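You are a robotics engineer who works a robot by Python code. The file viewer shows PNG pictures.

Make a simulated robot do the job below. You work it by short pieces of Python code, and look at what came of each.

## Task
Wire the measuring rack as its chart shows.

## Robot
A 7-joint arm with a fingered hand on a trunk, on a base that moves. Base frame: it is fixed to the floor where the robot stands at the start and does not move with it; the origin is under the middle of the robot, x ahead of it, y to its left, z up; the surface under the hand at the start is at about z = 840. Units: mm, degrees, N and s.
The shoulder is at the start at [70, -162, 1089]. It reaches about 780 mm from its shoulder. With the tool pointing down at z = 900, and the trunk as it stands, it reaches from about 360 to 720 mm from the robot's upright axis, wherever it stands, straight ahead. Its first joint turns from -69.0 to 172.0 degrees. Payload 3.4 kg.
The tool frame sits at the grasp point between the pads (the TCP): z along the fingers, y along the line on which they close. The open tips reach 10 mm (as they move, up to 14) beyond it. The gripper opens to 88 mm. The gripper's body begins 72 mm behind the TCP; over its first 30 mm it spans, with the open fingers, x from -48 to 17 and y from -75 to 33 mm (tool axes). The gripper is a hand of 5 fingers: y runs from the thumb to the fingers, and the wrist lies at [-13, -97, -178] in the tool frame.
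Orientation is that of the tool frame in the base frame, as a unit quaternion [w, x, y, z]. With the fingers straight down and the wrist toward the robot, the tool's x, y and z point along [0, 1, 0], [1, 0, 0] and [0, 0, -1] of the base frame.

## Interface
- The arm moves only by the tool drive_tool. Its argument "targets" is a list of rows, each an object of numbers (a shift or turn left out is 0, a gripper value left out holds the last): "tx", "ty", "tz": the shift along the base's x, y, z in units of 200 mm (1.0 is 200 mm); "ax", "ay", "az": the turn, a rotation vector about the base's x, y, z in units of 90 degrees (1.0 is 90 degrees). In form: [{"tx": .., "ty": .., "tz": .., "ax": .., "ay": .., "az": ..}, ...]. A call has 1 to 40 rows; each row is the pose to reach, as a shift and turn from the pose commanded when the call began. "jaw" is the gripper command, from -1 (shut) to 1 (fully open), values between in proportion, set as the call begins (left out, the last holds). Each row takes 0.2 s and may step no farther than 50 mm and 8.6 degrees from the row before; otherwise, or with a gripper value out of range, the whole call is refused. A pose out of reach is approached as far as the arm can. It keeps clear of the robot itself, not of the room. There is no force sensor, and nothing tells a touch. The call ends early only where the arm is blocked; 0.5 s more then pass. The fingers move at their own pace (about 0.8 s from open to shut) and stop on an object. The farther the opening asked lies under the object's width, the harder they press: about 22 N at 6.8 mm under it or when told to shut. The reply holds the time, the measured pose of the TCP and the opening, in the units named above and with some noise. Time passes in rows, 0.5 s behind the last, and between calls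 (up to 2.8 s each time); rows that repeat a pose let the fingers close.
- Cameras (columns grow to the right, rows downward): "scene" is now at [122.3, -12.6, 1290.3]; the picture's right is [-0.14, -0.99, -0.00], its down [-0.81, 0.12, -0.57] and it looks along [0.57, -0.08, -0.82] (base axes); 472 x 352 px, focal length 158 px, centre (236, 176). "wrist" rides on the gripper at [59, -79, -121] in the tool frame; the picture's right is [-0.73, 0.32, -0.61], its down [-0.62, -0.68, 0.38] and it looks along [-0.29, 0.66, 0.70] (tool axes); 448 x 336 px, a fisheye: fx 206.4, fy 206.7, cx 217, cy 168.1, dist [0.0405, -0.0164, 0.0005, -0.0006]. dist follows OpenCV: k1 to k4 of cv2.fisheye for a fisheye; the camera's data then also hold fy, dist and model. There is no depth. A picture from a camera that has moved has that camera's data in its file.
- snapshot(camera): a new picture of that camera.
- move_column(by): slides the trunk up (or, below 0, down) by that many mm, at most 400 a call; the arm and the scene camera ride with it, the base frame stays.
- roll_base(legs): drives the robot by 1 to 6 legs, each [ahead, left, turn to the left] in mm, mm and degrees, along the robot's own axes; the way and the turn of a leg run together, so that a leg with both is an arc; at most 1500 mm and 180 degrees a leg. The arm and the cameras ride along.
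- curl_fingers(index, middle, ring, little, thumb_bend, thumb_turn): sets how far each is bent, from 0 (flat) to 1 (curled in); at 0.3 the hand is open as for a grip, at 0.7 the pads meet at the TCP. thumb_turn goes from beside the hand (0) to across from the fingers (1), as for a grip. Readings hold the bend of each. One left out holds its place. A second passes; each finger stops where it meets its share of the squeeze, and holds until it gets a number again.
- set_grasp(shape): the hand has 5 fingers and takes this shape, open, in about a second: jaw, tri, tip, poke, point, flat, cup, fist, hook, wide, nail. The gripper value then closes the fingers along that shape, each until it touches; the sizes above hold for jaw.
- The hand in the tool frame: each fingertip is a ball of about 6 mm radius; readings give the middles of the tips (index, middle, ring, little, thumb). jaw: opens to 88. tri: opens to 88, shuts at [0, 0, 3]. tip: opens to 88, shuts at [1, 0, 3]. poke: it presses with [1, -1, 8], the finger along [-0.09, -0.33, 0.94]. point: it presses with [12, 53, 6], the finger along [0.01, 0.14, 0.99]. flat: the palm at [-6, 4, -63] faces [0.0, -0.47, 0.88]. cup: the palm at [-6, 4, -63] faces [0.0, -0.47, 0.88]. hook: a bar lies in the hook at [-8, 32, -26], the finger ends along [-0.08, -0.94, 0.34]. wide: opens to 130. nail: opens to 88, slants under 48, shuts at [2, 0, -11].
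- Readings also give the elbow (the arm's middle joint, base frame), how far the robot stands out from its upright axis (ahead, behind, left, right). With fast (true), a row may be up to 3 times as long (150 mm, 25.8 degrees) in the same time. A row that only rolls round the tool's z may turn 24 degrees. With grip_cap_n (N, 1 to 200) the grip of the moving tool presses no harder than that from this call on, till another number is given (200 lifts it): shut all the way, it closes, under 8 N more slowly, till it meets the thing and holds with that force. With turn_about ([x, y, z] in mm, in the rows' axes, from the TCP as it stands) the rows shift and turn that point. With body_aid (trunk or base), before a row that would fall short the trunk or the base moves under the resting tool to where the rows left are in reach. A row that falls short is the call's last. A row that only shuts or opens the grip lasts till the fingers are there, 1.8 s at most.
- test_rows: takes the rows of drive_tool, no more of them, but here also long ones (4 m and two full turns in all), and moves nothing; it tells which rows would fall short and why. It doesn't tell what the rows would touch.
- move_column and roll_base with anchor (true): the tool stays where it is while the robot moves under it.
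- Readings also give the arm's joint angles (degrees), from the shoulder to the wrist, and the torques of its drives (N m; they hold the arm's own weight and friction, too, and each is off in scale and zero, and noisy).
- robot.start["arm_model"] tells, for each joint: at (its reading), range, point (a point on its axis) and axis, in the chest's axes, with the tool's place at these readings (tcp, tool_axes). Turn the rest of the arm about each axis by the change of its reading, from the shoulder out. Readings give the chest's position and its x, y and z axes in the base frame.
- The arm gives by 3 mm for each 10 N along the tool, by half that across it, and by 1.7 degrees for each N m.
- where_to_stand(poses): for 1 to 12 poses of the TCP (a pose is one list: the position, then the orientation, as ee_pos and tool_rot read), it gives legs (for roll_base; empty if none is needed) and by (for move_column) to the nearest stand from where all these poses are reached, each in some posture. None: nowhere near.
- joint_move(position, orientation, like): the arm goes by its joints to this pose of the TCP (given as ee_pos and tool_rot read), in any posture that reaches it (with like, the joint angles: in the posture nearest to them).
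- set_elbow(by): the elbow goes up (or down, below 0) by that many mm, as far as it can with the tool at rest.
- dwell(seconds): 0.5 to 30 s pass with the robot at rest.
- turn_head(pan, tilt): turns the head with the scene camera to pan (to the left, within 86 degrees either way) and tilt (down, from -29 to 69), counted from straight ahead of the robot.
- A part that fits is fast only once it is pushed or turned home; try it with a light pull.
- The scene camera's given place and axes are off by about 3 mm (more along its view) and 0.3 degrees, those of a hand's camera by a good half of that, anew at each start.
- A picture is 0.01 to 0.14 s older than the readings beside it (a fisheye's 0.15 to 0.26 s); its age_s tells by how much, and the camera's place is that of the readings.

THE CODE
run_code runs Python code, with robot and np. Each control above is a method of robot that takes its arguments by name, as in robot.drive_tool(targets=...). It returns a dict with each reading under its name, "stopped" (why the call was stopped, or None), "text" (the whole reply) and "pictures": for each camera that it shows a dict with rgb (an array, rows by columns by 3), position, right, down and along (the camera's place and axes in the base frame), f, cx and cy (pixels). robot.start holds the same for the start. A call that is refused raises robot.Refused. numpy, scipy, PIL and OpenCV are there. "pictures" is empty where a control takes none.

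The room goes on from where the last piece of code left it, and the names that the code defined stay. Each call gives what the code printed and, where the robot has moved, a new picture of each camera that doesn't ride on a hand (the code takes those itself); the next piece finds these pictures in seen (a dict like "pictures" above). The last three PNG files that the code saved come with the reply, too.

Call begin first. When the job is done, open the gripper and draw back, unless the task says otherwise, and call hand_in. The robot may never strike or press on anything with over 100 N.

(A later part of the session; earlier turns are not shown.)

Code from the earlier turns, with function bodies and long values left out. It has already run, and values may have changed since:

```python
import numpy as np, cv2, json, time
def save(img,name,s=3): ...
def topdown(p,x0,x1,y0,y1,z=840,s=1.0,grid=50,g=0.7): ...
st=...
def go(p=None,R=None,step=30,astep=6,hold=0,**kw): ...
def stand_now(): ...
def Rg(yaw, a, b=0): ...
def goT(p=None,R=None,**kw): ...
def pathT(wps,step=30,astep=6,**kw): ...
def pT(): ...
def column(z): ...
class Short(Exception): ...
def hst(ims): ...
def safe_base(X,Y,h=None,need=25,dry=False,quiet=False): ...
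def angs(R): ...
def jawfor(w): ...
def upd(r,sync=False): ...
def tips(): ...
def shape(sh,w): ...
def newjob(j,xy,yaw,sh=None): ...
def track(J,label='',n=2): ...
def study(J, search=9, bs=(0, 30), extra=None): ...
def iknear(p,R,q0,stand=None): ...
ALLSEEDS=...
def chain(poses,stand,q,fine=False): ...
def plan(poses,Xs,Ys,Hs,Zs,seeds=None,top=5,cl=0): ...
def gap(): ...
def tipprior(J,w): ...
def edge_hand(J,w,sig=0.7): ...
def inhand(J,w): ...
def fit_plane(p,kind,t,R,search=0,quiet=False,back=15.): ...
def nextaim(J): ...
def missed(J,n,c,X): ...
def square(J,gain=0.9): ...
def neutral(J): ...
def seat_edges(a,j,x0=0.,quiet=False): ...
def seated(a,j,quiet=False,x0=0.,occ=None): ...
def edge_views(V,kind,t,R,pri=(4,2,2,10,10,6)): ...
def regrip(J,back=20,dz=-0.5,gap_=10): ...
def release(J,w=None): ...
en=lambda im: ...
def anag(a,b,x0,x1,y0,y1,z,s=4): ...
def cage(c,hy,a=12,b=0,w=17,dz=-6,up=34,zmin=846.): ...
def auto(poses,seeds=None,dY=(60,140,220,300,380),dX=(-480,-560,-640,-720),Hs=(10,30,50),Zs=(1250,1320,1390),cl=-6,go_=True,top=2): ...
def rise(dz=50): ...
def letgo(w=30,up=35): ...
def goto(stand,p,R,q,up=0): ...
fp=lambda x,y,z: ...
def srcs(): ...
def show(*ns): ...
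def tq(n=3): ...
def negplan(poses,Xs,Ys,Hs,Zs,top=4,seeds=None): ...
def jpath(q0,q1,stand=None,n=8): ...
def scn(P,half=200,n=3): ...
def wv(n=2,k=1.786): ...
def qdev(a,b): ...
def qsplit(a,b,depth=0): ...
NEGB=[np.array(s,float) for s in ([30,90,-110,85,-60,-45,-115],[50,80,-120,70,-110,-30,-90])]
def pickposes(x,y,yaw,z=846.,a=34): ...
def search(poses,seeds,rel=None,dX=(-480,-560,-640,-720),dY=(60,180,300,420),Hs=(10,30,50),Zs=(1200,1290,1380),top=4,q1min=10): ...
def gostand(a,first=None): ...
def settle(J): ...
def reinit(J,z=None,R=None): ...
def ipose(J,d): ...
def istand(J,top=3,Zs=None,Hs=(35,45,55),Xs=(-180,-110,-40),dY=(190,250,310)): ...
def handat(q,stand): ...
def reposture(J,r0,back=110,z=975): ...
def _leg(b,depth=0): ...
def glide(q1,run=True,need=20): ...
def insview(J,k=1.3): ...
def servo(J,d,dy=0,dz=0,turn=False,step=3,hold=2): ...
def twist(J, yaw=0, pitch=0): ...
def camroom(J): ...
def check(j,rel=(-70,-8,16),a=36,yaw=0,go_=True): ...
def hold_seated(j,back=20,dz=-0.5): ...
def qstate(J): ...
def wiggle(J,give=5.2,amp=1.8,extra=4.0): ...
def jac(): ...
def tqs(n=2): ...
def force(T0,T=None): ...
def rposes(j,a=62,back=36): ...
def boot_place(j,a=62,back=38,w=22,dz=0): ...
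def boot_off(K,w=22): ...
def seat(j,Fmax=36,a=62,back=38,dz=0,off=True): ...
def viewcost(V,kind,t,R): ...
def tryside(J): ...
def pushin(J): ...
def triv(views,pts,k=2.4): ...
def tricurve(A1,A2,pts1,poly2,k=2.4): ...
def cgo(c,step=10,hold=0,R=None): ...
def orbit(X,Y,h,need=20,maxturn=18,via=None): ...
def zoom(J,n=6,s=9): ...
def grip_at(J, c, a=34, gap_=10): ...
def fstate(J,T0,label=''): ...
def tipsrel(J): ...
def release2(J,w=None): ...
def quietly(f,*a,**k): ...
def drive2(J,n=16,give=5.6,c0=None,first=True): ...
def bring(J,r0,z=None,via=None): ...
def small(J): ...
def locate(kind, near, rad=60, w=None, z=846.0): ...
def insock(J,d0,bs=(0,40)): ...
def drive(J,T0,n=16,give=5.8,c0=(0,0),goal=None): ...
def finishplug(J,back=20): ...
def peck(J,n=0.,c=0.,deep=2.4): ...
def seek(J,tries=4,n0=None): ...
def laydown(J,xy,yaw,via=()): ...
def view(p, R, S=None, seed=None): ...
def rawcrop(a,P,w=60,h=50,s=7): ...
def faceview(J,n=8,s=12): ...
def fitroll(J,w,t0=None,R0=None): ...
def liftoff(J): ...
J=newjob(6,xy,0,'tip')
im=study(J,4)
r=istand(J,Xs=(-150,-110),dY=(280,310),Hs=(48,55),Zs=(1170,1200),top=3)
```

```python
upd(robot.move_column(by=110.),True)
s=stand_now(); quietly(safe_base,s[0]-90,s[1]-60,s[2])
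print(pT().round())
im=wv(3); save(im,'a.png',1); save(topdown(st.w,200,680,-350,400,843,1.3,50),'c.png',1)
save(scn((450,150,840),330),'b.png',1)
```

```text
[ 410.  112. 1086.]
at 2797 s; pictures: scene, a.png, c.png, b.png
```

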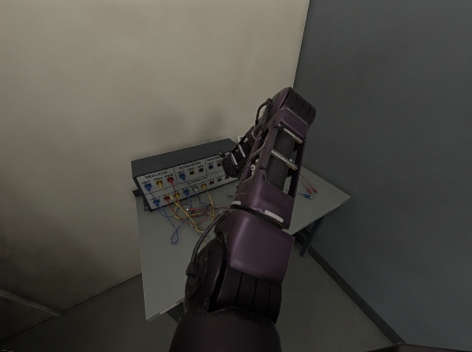

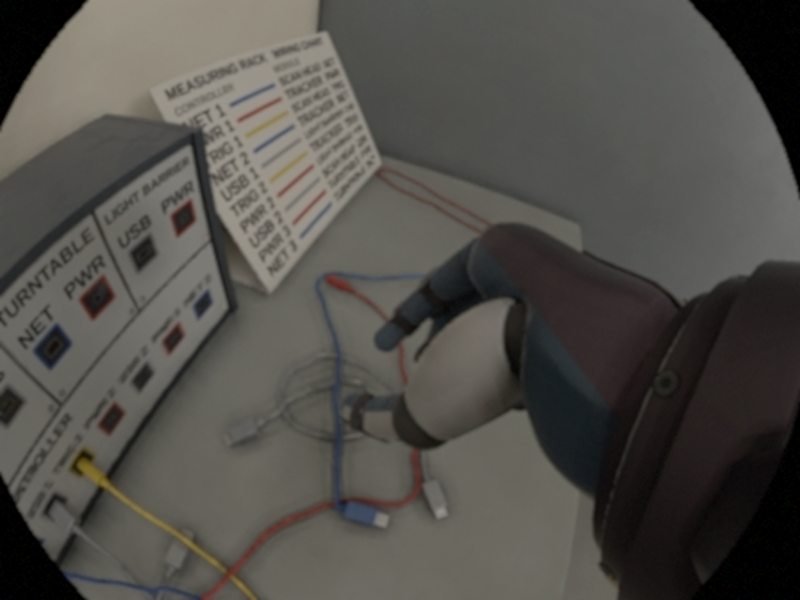

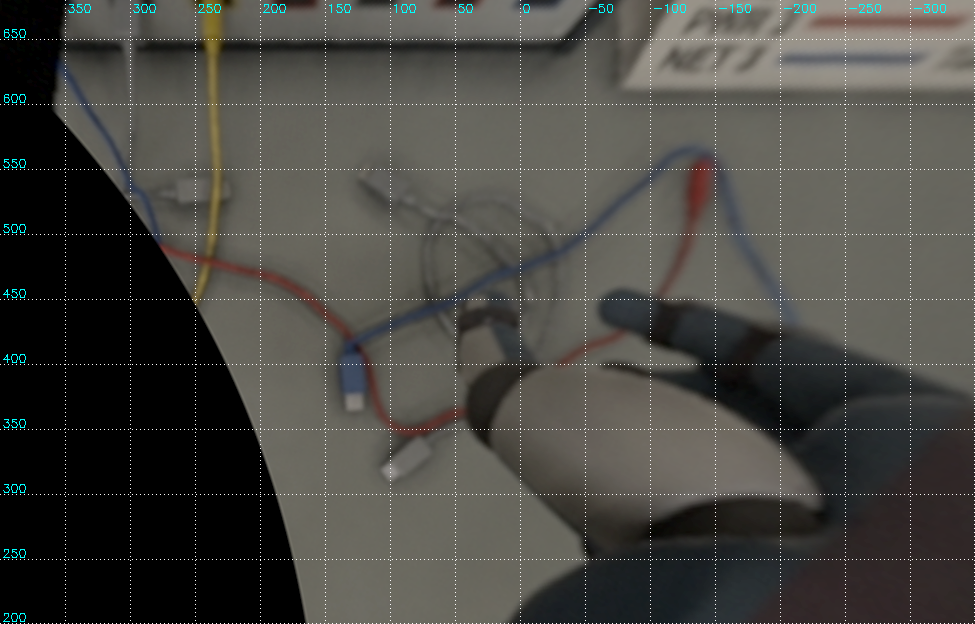

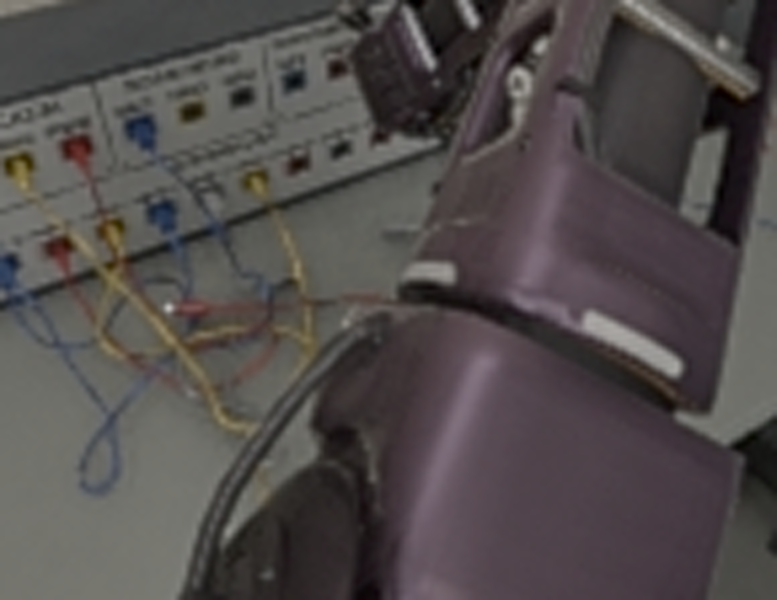

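```python
goT(pT()+[-10,170,-30],step=25,quiet=True,hold=2)
im=wv(3); save(im,'a.png',1); A=topdown(st.w,250,680,50,520,850,1.5,50)
s=stand_now(); quietly(safe_base,s[0]-30,s[1]-560,s[2])
im=wv(3); save(im,'b.png',1); B=topdown(st.w,170,640,-520,0,843,1.37,50)
save(hst([A,B]),'c.png',1); print(pT().round())
```

```text
[ 372. -286. 1056.]
at 2802 s; pictures: scene, a.png, b.png, c.png
```

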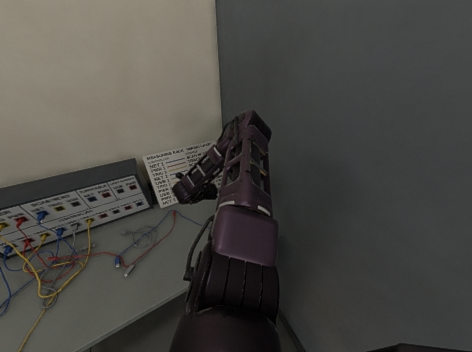

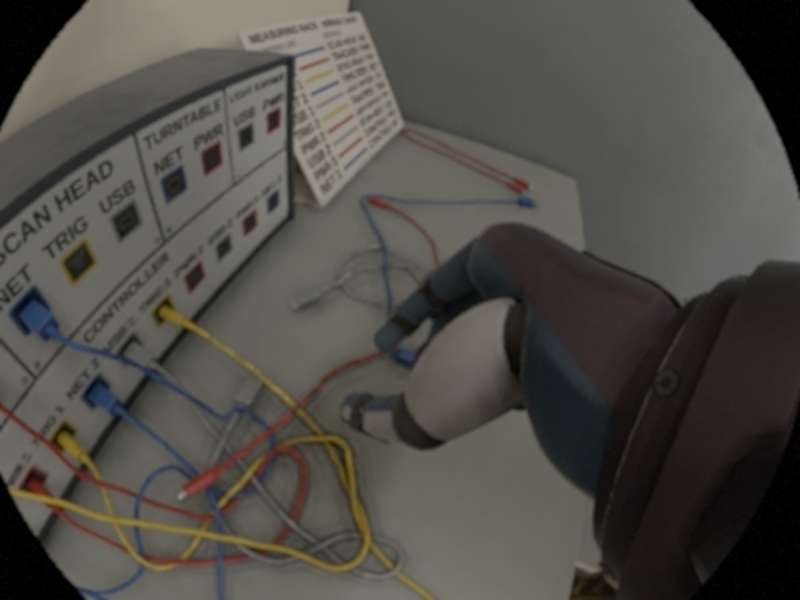

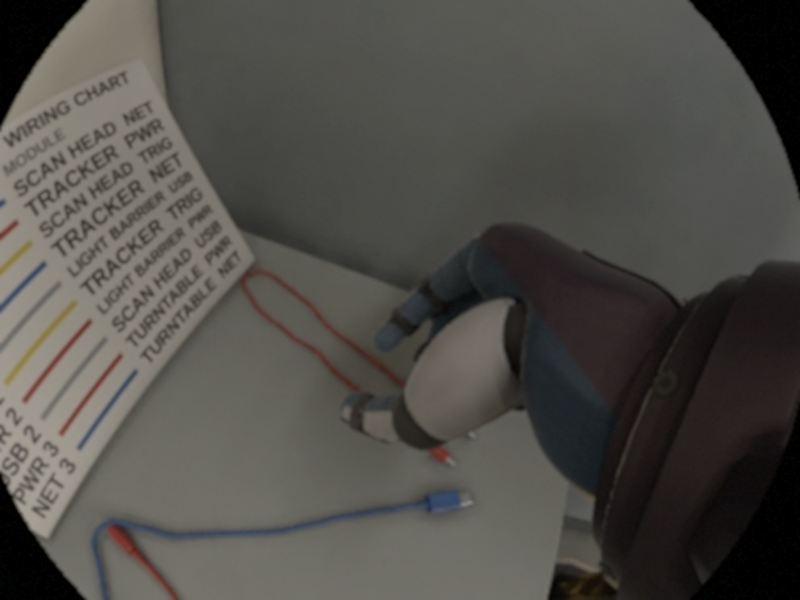

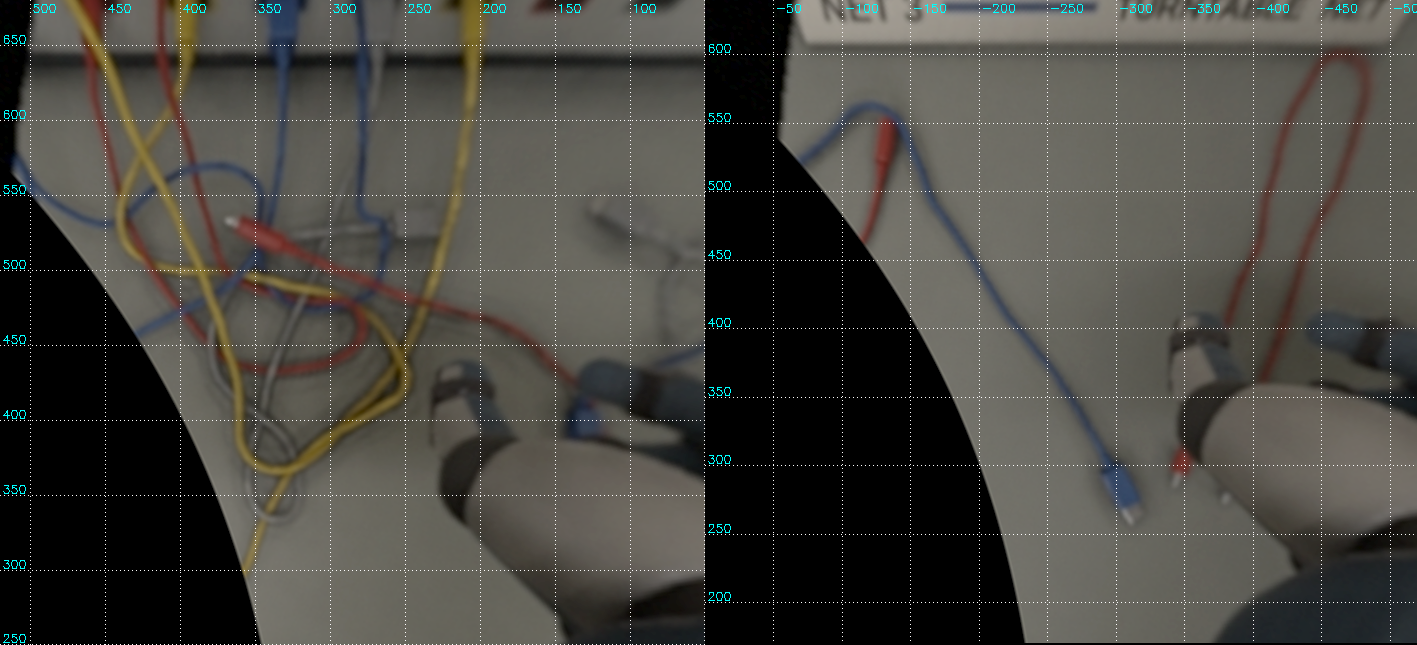

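```python
for f in ('orbit','glide','handat','jmoveq','cage','laydown','cgo'): show(f)
```

```text
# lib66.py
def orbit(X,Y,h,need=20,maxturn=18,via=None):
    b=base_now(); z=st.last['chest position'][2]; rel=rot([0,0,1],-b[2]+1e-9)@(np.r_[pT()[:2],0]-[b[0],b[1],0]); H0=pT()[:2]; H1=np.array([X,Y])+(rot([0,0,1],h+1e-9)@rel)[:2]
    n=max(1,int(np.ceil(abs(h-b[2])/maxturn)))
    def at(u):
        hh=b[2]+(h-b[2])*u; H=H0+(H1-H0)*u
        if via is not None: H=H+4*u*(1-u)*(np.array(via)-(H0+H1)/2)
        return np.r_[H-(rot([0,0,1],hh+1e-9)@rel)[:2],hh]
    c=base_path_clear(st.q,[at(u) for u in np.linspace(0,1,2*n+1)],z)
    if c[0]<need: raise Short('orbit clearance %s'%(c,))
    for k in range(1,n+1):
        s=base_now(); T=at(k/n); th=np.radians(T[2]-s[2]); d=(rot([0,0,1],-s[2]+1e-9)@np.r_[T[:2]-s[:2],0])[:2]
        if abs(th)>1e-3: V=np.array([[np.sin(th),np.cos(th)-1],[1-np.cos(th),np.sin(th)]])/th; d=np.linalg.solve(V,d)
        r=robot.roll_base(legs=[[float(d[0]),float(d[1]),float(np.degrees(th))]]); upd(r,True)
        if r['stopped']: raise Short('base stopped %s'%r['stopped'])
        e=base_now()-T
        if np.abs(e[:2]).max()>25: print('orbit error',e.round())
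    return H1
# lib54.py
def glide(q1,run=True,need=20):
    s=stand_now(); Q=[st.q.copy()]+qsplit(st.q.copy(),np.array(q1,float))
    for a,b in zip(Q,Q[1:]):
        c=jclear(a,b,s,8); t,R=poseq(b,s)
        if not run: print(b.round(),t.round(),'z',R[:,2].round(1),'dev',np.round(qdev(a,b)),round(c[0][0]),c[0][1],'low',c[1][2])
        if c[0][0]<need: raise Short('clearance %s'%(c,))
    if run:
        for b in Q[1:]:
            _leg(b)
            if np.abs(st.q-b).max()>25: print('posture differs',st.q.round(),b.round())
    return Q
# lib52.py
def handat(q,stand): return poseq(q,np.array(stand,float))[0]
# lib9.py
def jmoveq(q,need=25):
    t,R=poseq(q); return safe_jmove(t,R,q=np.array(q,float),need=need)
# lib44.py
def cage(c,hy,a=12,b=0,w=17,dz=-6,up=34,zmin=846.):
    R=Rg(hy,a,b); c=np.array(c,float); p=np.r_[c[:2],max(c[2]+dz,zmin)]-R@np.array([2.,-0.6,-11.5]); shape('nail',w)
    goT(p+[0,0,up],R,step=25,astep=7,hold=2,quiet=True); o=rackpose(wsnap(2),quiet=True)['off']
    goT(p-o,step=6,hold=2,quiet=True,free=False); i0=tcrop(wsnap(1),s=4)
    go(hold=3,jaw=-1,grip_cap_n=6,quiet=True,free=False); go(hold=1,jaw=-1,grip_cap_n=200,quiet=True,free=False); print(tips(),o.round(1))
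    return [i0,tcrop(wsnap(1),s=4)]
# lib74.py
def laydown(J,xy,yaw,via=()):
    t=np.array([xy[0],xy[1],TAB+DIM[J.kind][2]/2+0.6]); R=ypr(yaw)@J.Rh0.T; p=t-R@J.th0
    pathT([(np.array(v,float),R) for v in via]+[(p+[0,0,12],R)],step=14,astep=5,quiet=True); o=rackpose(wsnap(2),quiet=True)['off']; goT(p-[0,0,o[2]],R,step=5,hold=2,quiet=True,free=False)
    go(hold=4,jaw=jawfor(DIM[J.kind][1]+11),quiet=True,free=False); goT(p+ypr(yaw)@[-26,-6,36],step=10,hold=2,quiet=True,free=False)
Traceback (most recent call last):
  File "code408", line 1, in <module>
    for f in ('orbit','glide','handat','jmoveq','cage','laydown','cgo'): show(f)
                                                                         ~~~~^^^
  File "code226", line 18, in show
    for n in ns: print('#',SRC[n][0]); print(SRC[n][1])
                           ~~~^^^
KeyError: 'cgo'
at 2802 s; pictures: none, as the robot has not moved
```

```python
src='''
def ferry(S,q1,n=3,via=None,zmin=930,J=None):
    # arm and base by turns, the hand near a straight (or bowed) line
    s0=stand_now(); q0=st.q.copy(); q1=np.array(q1,float); H0=pT()[:2]; H1=handat(q1,S)[:2]; z0=pT()[2]; z1=handat(q1,S)[2]
    for k in range(1,n+1):
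        u=k/n; q=q0+(q1-q0)*u; h=s0[2]+(S[2]-s0[2])*u; H=H0+(H1-H0)*u
        if via is not None: H=H+4*u*(1-u)*(np.array(via)-(H0+H1)/2)
        s=stand_now(); rel=handat(q,(0,0,h,s[3])); B=H-rel[:2]; B=np.array([min(B[0],0),np.clip(B[1],-280,705)])
        zc=float(np.clip(s[3]+max(z0+(z1-z0)*u,zmin)-rel[2],1000,1445)) if k<n else float(S[3])
        if k==n: B=np.array(S[:2],float)
        if zc>s[3]+4: upd(robot.move_column(by=zc-s[3]),True)
        a=handat(q,stand_now())[:2]; b=handat(st.q,(B[0],B[1],h,zc))[:2]; M=(pT()[:2]+H)/2
        cost=lambda p:np.linalg.norm(p-M)+4*max(0,p[0]-530)
        if cost(a)<cost(b): glide(q); orbit(B[0],B[1],h)
        else: orbit(B[0],B[1],h); glide(q)
        s=stand_now()
        if zc<s[3]-4: upd(robot.move_column(by=zc-s[3]),True)
        if J is not None: track(J,'leg %d %s'%(k,pT().round()))
        else: print(k,pT().round(),stand_now().round())
def bring2(J,r0,z=None,n=3,via=None,d=-120):
    S=r0[2]; z=z or (1020 if J.j>=10 else 945); s=stand_now(); hz=pT()[2]
    if hz<z-5: quietly(column,min(s[3]+z-hz,max(S[3],s[3])+60,1445))
    if pT()[2]<z-5: rise(z-pT()[2])
    p,R=ipose(J,d); p[2]=max(p[2],950); q1,e,m=iknear(p,R,r0[3][0],S)
    if e>1.5: raise Short('no ik')
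    ferry(S,q1,n,via,min(z,950),J); print(st.q.round(),pT().round())
'''
open('lib76.py','w').write(src); exec(src)
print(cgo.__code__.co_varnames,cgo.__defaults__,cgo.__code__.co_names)
show('crude'); show('drag'); show('letgo'); show('qsplit')
```

```text
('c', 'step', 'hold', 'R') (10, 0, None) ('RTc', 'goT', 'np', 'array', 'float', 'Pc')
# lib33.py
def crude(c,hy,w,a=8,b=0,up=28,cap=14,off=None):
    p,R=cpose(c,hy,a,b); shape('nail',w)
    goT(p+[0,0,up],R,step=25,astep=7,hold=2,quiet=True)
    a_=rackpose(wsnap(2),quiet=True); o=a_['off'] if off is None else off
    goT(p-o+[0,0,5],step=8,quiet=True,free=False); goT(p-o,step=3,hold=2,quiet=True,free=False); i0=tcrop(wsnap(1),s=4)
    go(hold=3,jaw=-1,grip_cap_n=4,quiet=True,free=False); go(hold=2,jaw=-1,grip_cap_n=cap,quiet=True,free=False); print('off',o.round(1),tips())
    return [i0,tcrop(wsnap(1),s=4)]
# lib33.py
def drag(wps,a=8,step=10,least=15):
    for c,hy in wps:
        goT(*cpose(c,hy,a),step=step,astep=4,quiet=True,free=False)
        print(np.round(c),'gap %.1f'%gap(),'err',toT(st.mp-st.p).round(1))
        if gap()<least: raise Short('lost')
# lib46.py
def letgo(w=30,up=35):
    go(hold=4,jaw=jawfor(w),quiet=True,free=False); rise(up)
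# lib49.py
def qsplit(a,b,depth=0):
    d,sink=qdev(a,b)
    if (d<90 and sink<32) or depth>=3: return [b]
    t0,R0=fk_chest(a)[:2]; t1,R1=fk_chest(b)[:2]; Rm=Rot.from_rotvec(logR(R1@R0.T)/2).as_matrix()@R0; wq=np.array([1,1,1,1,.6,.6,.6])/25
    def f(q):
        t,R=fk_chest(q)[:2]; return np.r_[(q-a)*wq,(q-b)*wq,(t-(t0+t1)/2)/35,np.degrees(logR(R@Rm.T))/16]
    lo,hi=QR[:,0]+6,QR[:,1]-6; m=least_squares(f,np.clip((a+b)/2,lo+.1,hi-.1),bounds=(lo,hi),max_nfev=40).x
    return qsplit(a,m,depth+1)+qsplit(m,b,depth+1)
at 2802 s; pictures: none, as the robot has not moved
```

```python
def cagepose(c,hy,a=12):
    R=Rg(hy,a,0); return np.array(c,float)-R@np.array([2.,-0.6,-11.5]),R
N2=[10,90,-100,80,-110,-50,-130]
for hy,seeds in ((115,[NEGB[0],N2]),(-65,[ALLSEEDS[0]])):
    P=[cagepose((428,92,880),hy),cagepose((428,92,846),hy),cagepose((428,92,940),hy),cagepose((300,-20,900),hy-15),cagepose((300,-80,850),hy-15)]
    print(hy); r=search(P,seeds,dX=(-380,-460,-540,-620),dY=(-260,-140,-20) if hy>0 else (120,240,360,480),Hs=(70,85,100) if hy>0 else (-10,10,30),Zs=(1250,1330,1400),top=3)
    globals()['r%d'%(hy>0)]=(r,st.first)
```

```text
115
17.7 62 (-234, -94, 100, 1330) [  -7   80 -100   53  -69  -33 -107] [ -26   73  -98   83  -37  -63 -128]
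17.9 62 (-234, -94, 100, 1330) [ -11   80  -94   53  -70  -32 -107] [ -27   74  -97   83  -38  -63 -128]
17.2 62 (-234, 25, 85, 1330) [  -5   83  -92   59  -78  -33 -119] [ -26   73  -98   77  -49  -64 -131]
-65
4.9 62 (0, 164, 30, 1400) [  59   33 -121   62  -77   73   36] [  36   60 -108   82  -91   57   46]
4.0 62 (0, 284, 30, 1400) [  54   50 -116   68  -85   70   29] [  25   67 -104   70  -83   51   23]
2.7 62 (0, 284, 10, 1400) [  61   23 -125   51  -82   76   22] [  46   52 -113   66  -92   65   25]
at 2802 s; pictures: none, as the robot has not moved
```

```python
shape('nail',15)
gostand(r1[0][0],r1[1])
p,R=cagepose((428,92,890),115); goT(p,R,step=20,hold=3,quiet=True)
im=wv(3); save(im,'a.png',1); save(topdown(st.w,320,520,0,200,845,3.5,20),'b.png',1)
```

```text
stand [-232.  -97.  100. 1329.] tcp [431.  88. 951.] q [   1.   97. -106.   73.  -69.  -35. -112.]
at 2818 s; pictures: scene, a.png, b.png
```

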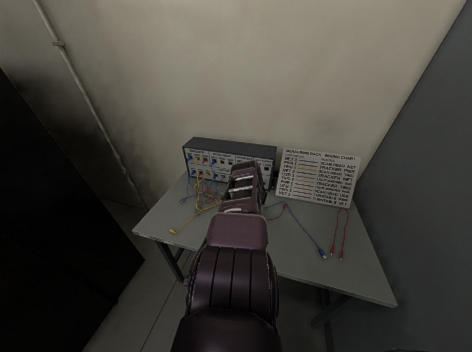

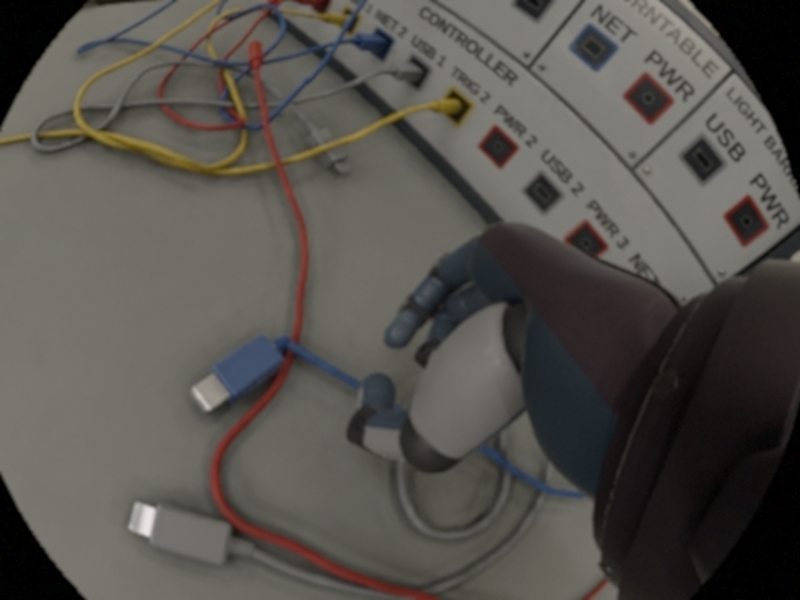

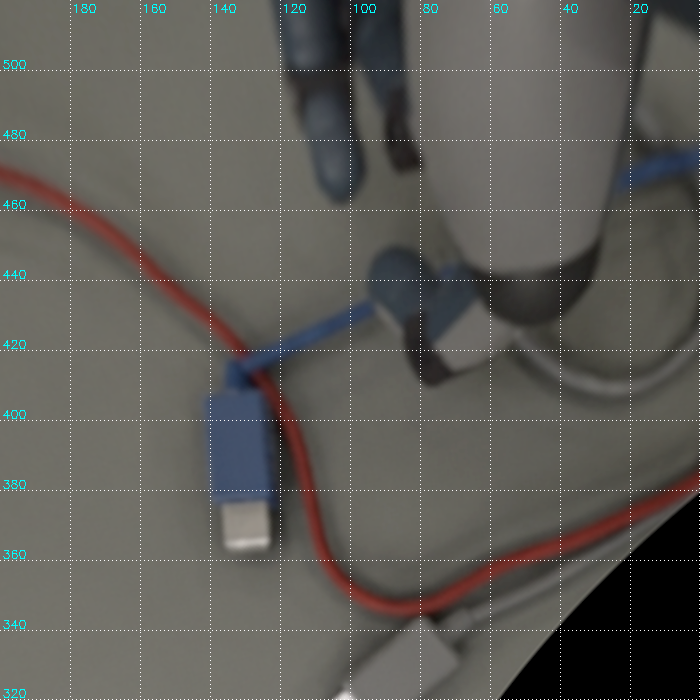

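```python
ims=cage((427.5,101,848),115,a=12,w=15,dz=-5.5)
goT(pT()+[0,0,50],step=8,quiet=True,free=False,hold=2); print(tips())
save(hst(ims),'b.png',1); save(wv(2),'a.png',1)
```

```text
ix [3.0, 3.1, -11.6] th [3.3, -7.2, -13.2] d 10.4 w 0.0 [-0.1  0.2 -0.6]
ix [2.7, 3.3, -9.9] th [1.8, -8.7, -11.4] d 12.1 w 0.0
at 2825 s; pictures: scene, b.png, a.png
```

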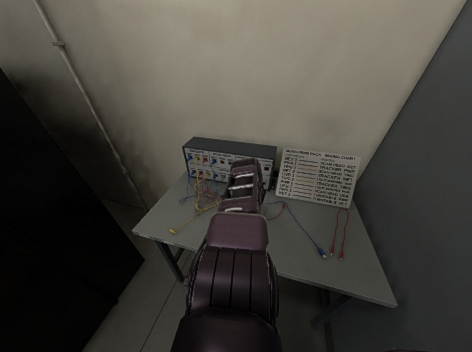

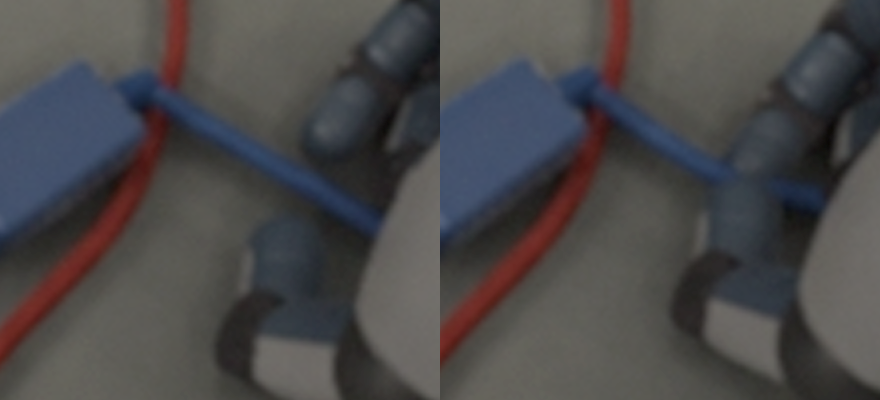

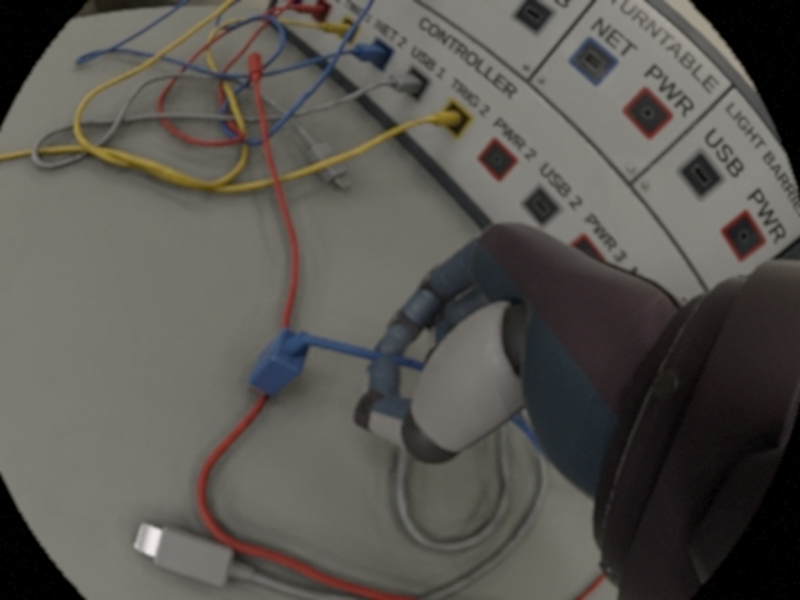

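```python
P=[cagepose((430,95,1010),112),cagepose((470,-40,1090),100),cagepose((460,-120,1150),95),cagepose((400,-130,1150),92)]
s=stand_now()
r=plan(P,(-232,-270,-200),(-97,-160,-220),(85,92,100),(1440,),[st.q],top=5)
print(s,chain(P,(s[0],s[1],s[2],1440),st.q))
show('goT'); show('column')
```

```text
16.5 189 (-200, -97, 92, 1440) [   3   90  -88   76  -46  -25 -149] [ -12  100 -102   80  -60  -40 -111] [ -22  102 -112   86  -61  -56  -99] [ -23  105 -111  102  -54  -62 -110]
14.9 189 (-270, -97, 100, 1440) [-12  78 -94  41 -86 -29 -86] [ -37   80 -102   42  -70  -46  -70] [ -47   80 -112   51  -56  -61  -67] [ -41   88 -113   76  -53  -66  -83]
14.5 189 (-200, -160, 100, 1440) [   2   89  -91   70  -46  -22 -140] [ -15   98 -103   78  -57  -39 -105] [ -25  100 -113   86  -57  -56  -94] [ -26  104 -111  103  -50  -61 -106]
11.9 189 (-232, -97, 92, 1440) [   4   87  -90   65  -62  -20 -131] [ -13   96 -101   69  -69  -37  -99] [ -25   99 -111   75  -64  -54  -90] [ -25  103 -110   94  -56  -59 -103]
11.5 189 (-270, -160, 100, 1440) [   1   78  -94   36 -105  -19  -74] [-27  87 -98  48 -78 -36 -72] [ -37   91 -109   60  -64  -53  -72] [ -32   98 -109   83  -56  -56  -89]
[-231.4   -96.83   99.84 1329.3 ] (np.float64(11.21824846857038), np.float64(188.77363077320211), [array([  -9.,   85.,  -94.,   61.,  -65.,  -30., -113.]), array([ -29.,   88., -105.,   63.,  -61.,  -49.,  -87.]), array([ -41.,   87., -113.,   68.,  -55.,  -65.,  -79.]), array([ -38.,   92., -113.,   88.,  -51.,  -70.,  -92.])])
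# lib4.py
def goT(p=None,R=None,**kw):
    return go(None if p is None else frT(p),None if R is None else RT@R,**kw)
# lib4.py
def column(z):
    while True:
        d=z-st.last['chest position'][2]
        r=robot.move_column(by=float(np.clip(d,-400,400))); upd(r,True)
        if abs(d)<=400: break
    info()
at 2825 s; pictures: none, as the robot has not moved
```

```python
quietly(column,1440)
pathT(P[:3],step=18,astep=5,quiet=True); print(tips(),pT().round(),st.q.round())
save(scn((450,-120,840),330),'a.png',1); save(wv(2),'b.png',1)
```

```text
ix [2.7, 3.3, -9.9] th [1.8, -8.7, -11.4] d 12.1 w 0.0 [ 461. -120. 1138.] [ -28.   87. -127.   70.  -54.  -66.  -80.]
at 2832 s; pictures: scene, a.png, b.png
```

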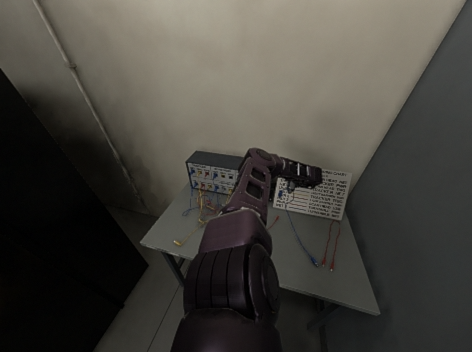

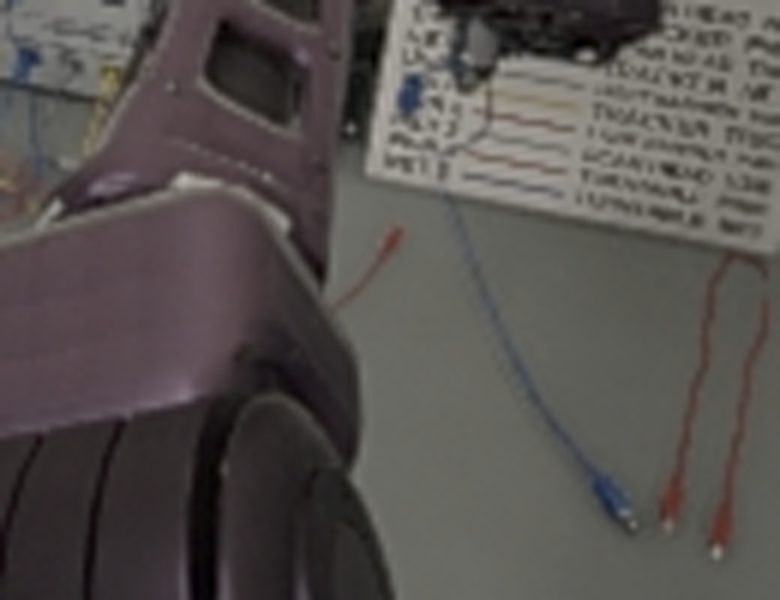

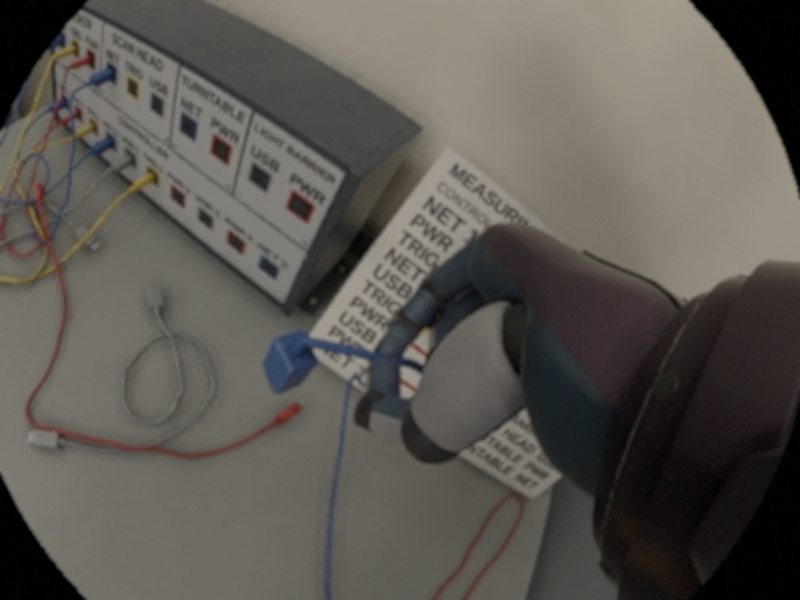

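```python
s=stand_now(); quietly(safe_base,s[0]-150,s[1]+30,s[2]); print(pT().round())
pathT([cagepose((290,-20,1080),95),cagepose((260,60,1010),95)],step=18,astep=5,quiet=True); print(pT().round(),st.q.round())
s=stand_now(); quietly(safe_base,s[0]-25,s[1]+140,s[2]); quietly(column,1345); print(pT().round(),tips())
save(scn((330,0,840),380),'a.png',1); save(wv(2),'b.png',1)
```

```text
[ 320.  -91. 1139.]
[260.  60. 999.] [  -6.   89. -102.   79.  -36.  -37. -126.]
[239. 201. 902.] ix [2.7, 3.3, -9.9] th [1.8, -8.7, -11.4] d 12.1 w 0.0
at 2842 s; pictures: scene, a.png, b.png
```

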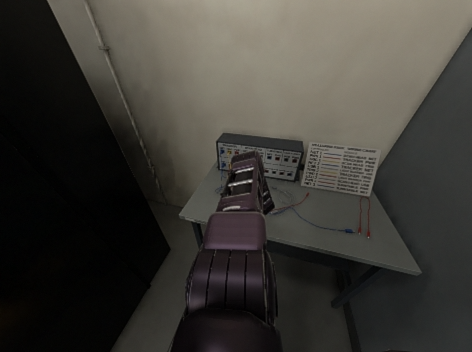

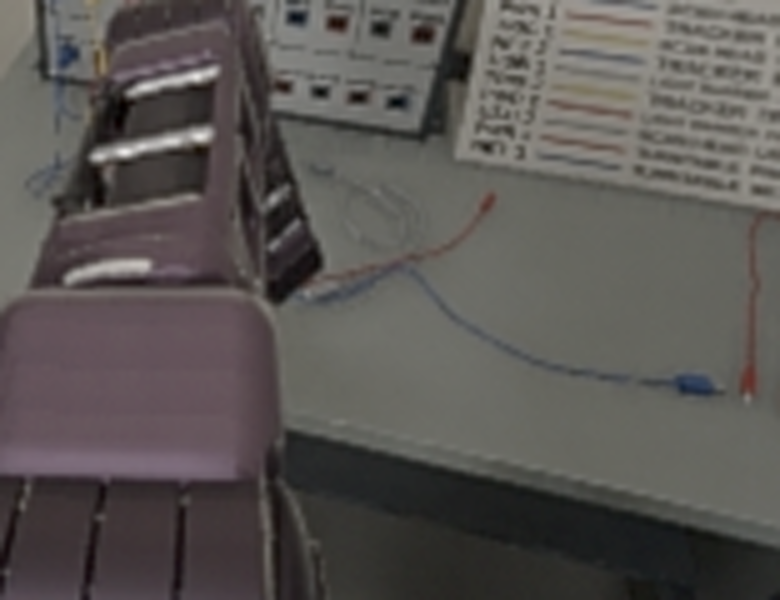

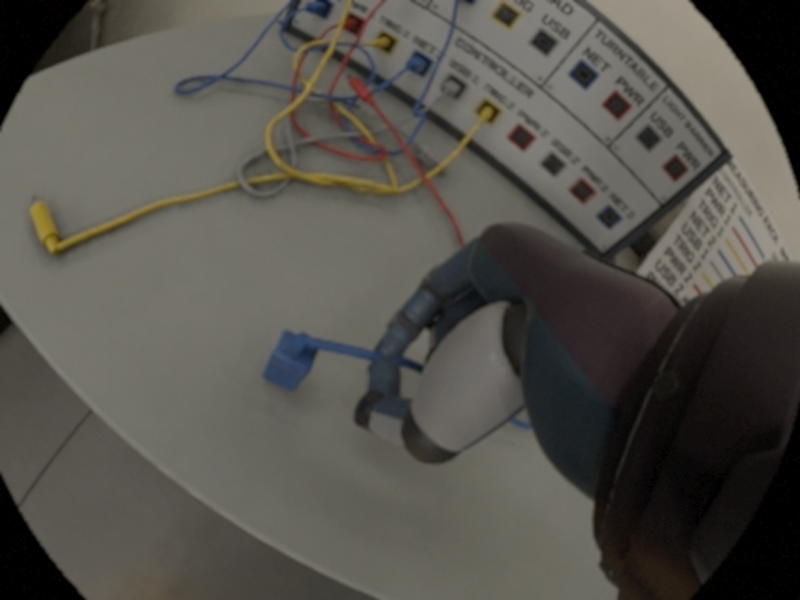

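```python
pathT([cagepose((228,280,912),93),cagepose((228,284,888),93)],step=12,astep=5,quiet=True,hold=1); i0=wv(1,1.1)
pathT([cagepose((229,268,878),93),cagepose((231,246,862),93),cagepose((233,228,850),93)],step=6,astep=5,quiet=True,hold=2,free=False); i1=wv(1,1.1)
save(hst([i0,i1]),'b.png',1); save(scn((330,0,840),380),'a.png',1); print(pT().round(),st.q.round())
```

```text
[234. 228. 838.] [  -8.   78.  -93.   65.  -28.  -30. -136.]
at 2848 s; pictures: scene, b.png, a.png
```

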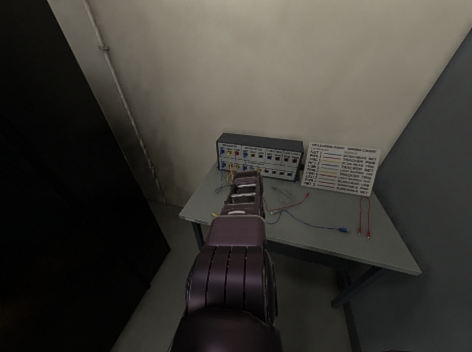

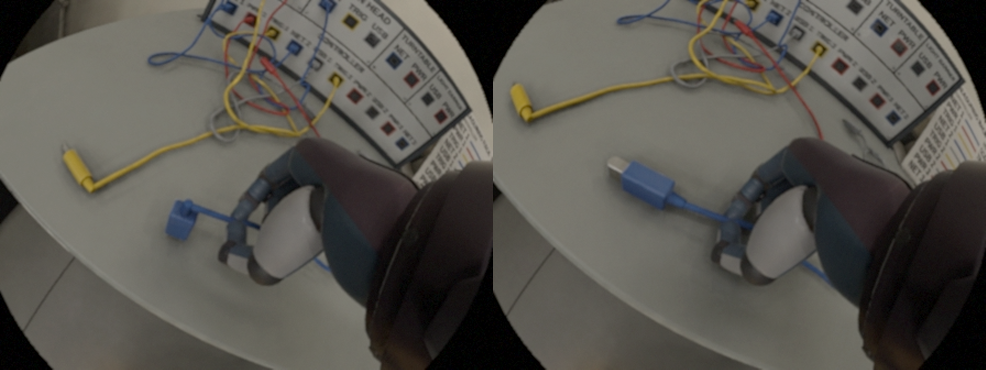

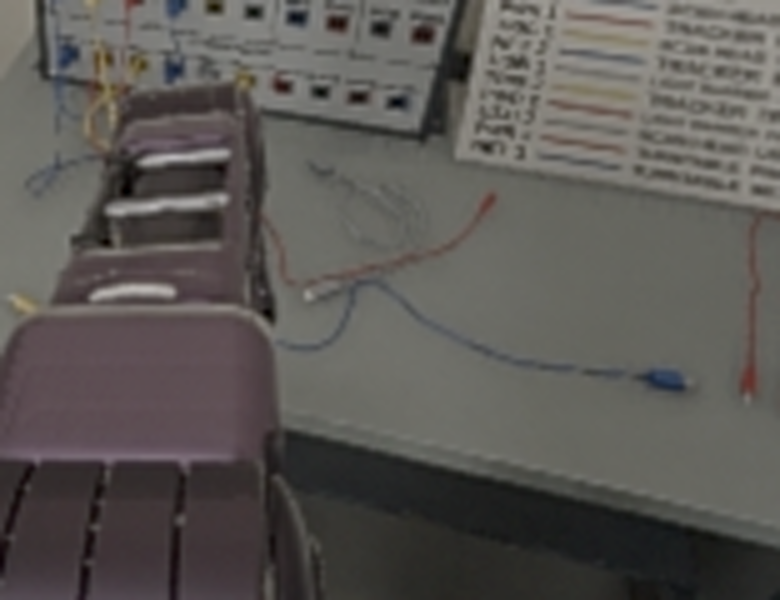

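```python
letgo(20,40); i0=wv(1,1.1)
r=search(pickposes(548,128,60),[ALLSEEDS[0],NEGB[0],N2],dX=(-560,-620,-680),dY=(-180,-90,0,90,180),Hs=(60,75,90),Zs=(1200,1290,1380),top=6)
save(i0,'a.png',1)
```

```text
26.0 42 (-83, 186, 75, 1200) [  10  108 -116   85 -101  -37  -45] [  -3  117 -100  111  -38  -50 -113]
24.7 42 (-83, 276, 60, 1290) [   1   91  -97   63 -117  -33  -38] [  -4  101  -89   94  -42  -45 -123]
23.1 42 (-23, 276, 60, 1200) [   7  112 -105   93 -106  -32  -57] [   0  119  -98  118  -45  -53 -124]
25.6 42 (-83, 186, 75, 1200) [   1  107 -111   85  -97  -40  -46] [  -7  117  -99  111  -38  -51 -111]
25.6 42 (-83, 276, 60, 1290) [  -5   91  -91   63 -117  -34  -38] [  -7  101  -86   94  -42  -45 -123]
23.6 42 (-23, 276, 60, 1200) [   0  111 -101   93 -102  -35  -58] [  -3  119  -96  118  -45  -54 -123]
at 2851 s; pictures: scene, a.png
```

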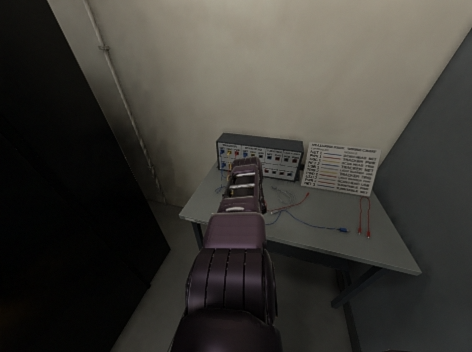

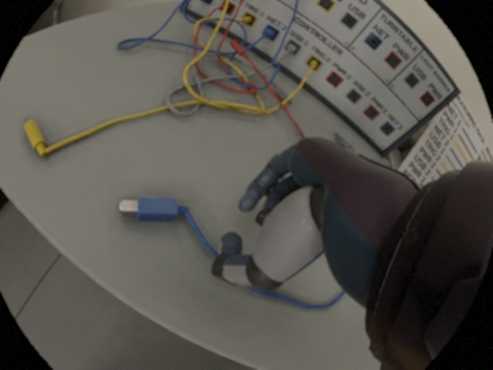

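```python
gostand(r[1]); shape('nail',26)
p,R=pickposes(548,128,60)[1]; goT(p+[0,0,25],R,step=20,hold=3,quiet=True)
im=wv(3); save(im,'a.png',1); save(topdown(st.w,460,620,40,200,845,4,20),'b.png',1)
```

```text
stand [ -77.  270.   60. 1292.] tcp [539.  77. 952.] q [   1.  105.  -96.   75. -120.  -34.  -37.]
at 2865 s; pictures: scene, a.png, b.png
```

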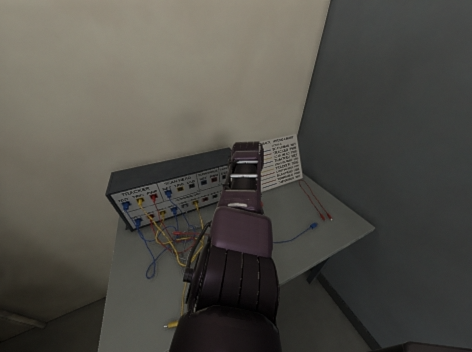

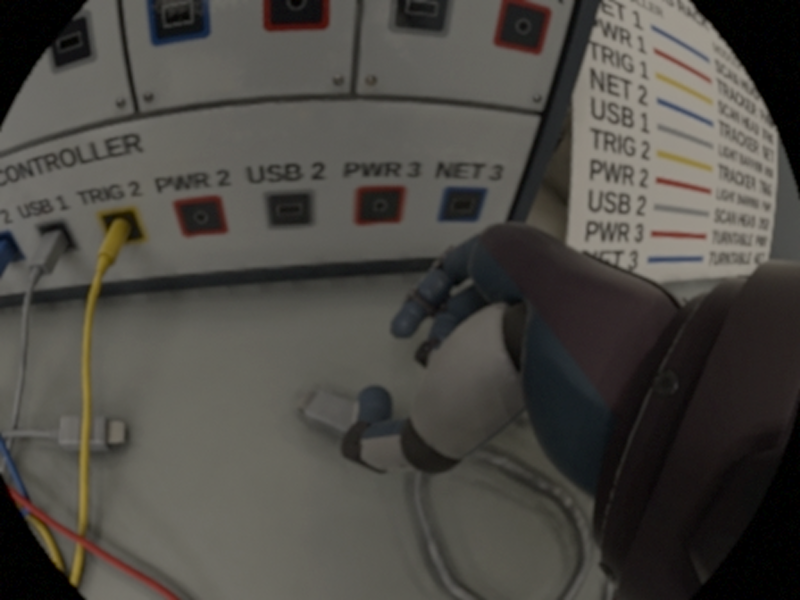

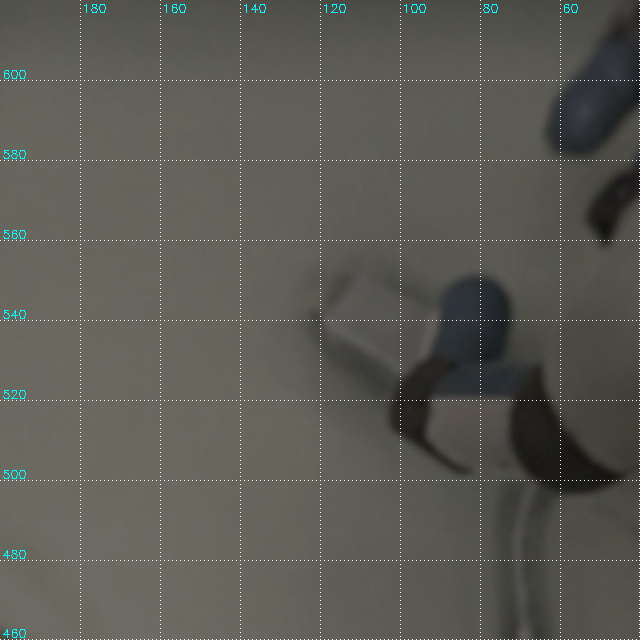

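```python
J=newjob(7,(543,115),60,'nail'); J.hy=60
im=study(J,8,bs=(0,30,-25)); print(J.t.round(1),angs(J.R).round(1))
save(im,'a.png',1.5); save(wv(2),'b.png',1); show('fit_views'); show('tryside')
```

```text
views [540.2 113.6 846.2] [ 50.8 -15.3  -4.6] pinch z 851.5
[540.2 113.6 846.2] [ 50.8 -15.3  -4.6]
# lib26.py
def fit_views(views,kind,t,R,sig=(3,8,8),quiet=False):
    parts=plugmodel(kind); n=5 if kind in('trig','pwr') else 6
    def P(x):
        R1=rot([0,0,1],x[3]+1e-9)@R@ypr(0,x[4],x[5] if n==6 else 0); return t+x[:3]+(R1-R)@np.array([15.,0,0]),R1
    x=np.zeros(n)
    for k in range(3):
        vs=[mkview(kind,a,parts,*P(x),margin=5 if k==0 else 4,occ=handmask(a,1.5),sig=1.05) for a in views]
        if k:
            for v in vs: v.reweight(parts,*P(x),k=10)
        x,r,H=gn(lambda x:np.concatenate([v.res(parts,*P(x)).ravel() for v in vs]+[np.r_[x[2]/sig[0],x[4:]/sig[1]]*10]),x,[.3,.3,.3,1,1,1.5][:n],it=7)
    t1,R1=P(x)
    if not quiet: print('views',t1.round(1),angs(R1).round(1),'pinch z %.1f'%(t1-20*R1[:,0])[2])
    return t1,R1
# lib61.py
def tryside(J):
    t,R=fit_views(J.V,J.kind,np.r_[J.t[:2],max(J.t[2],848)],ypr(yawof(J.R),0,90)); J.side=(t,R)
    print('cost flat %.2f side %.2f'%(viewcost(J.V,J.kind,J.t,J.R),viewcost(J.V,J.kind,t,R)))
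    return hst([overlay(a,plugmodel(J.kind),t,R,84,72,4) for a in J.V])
at 2870 s; pictures: scene, a.png, b.png
```

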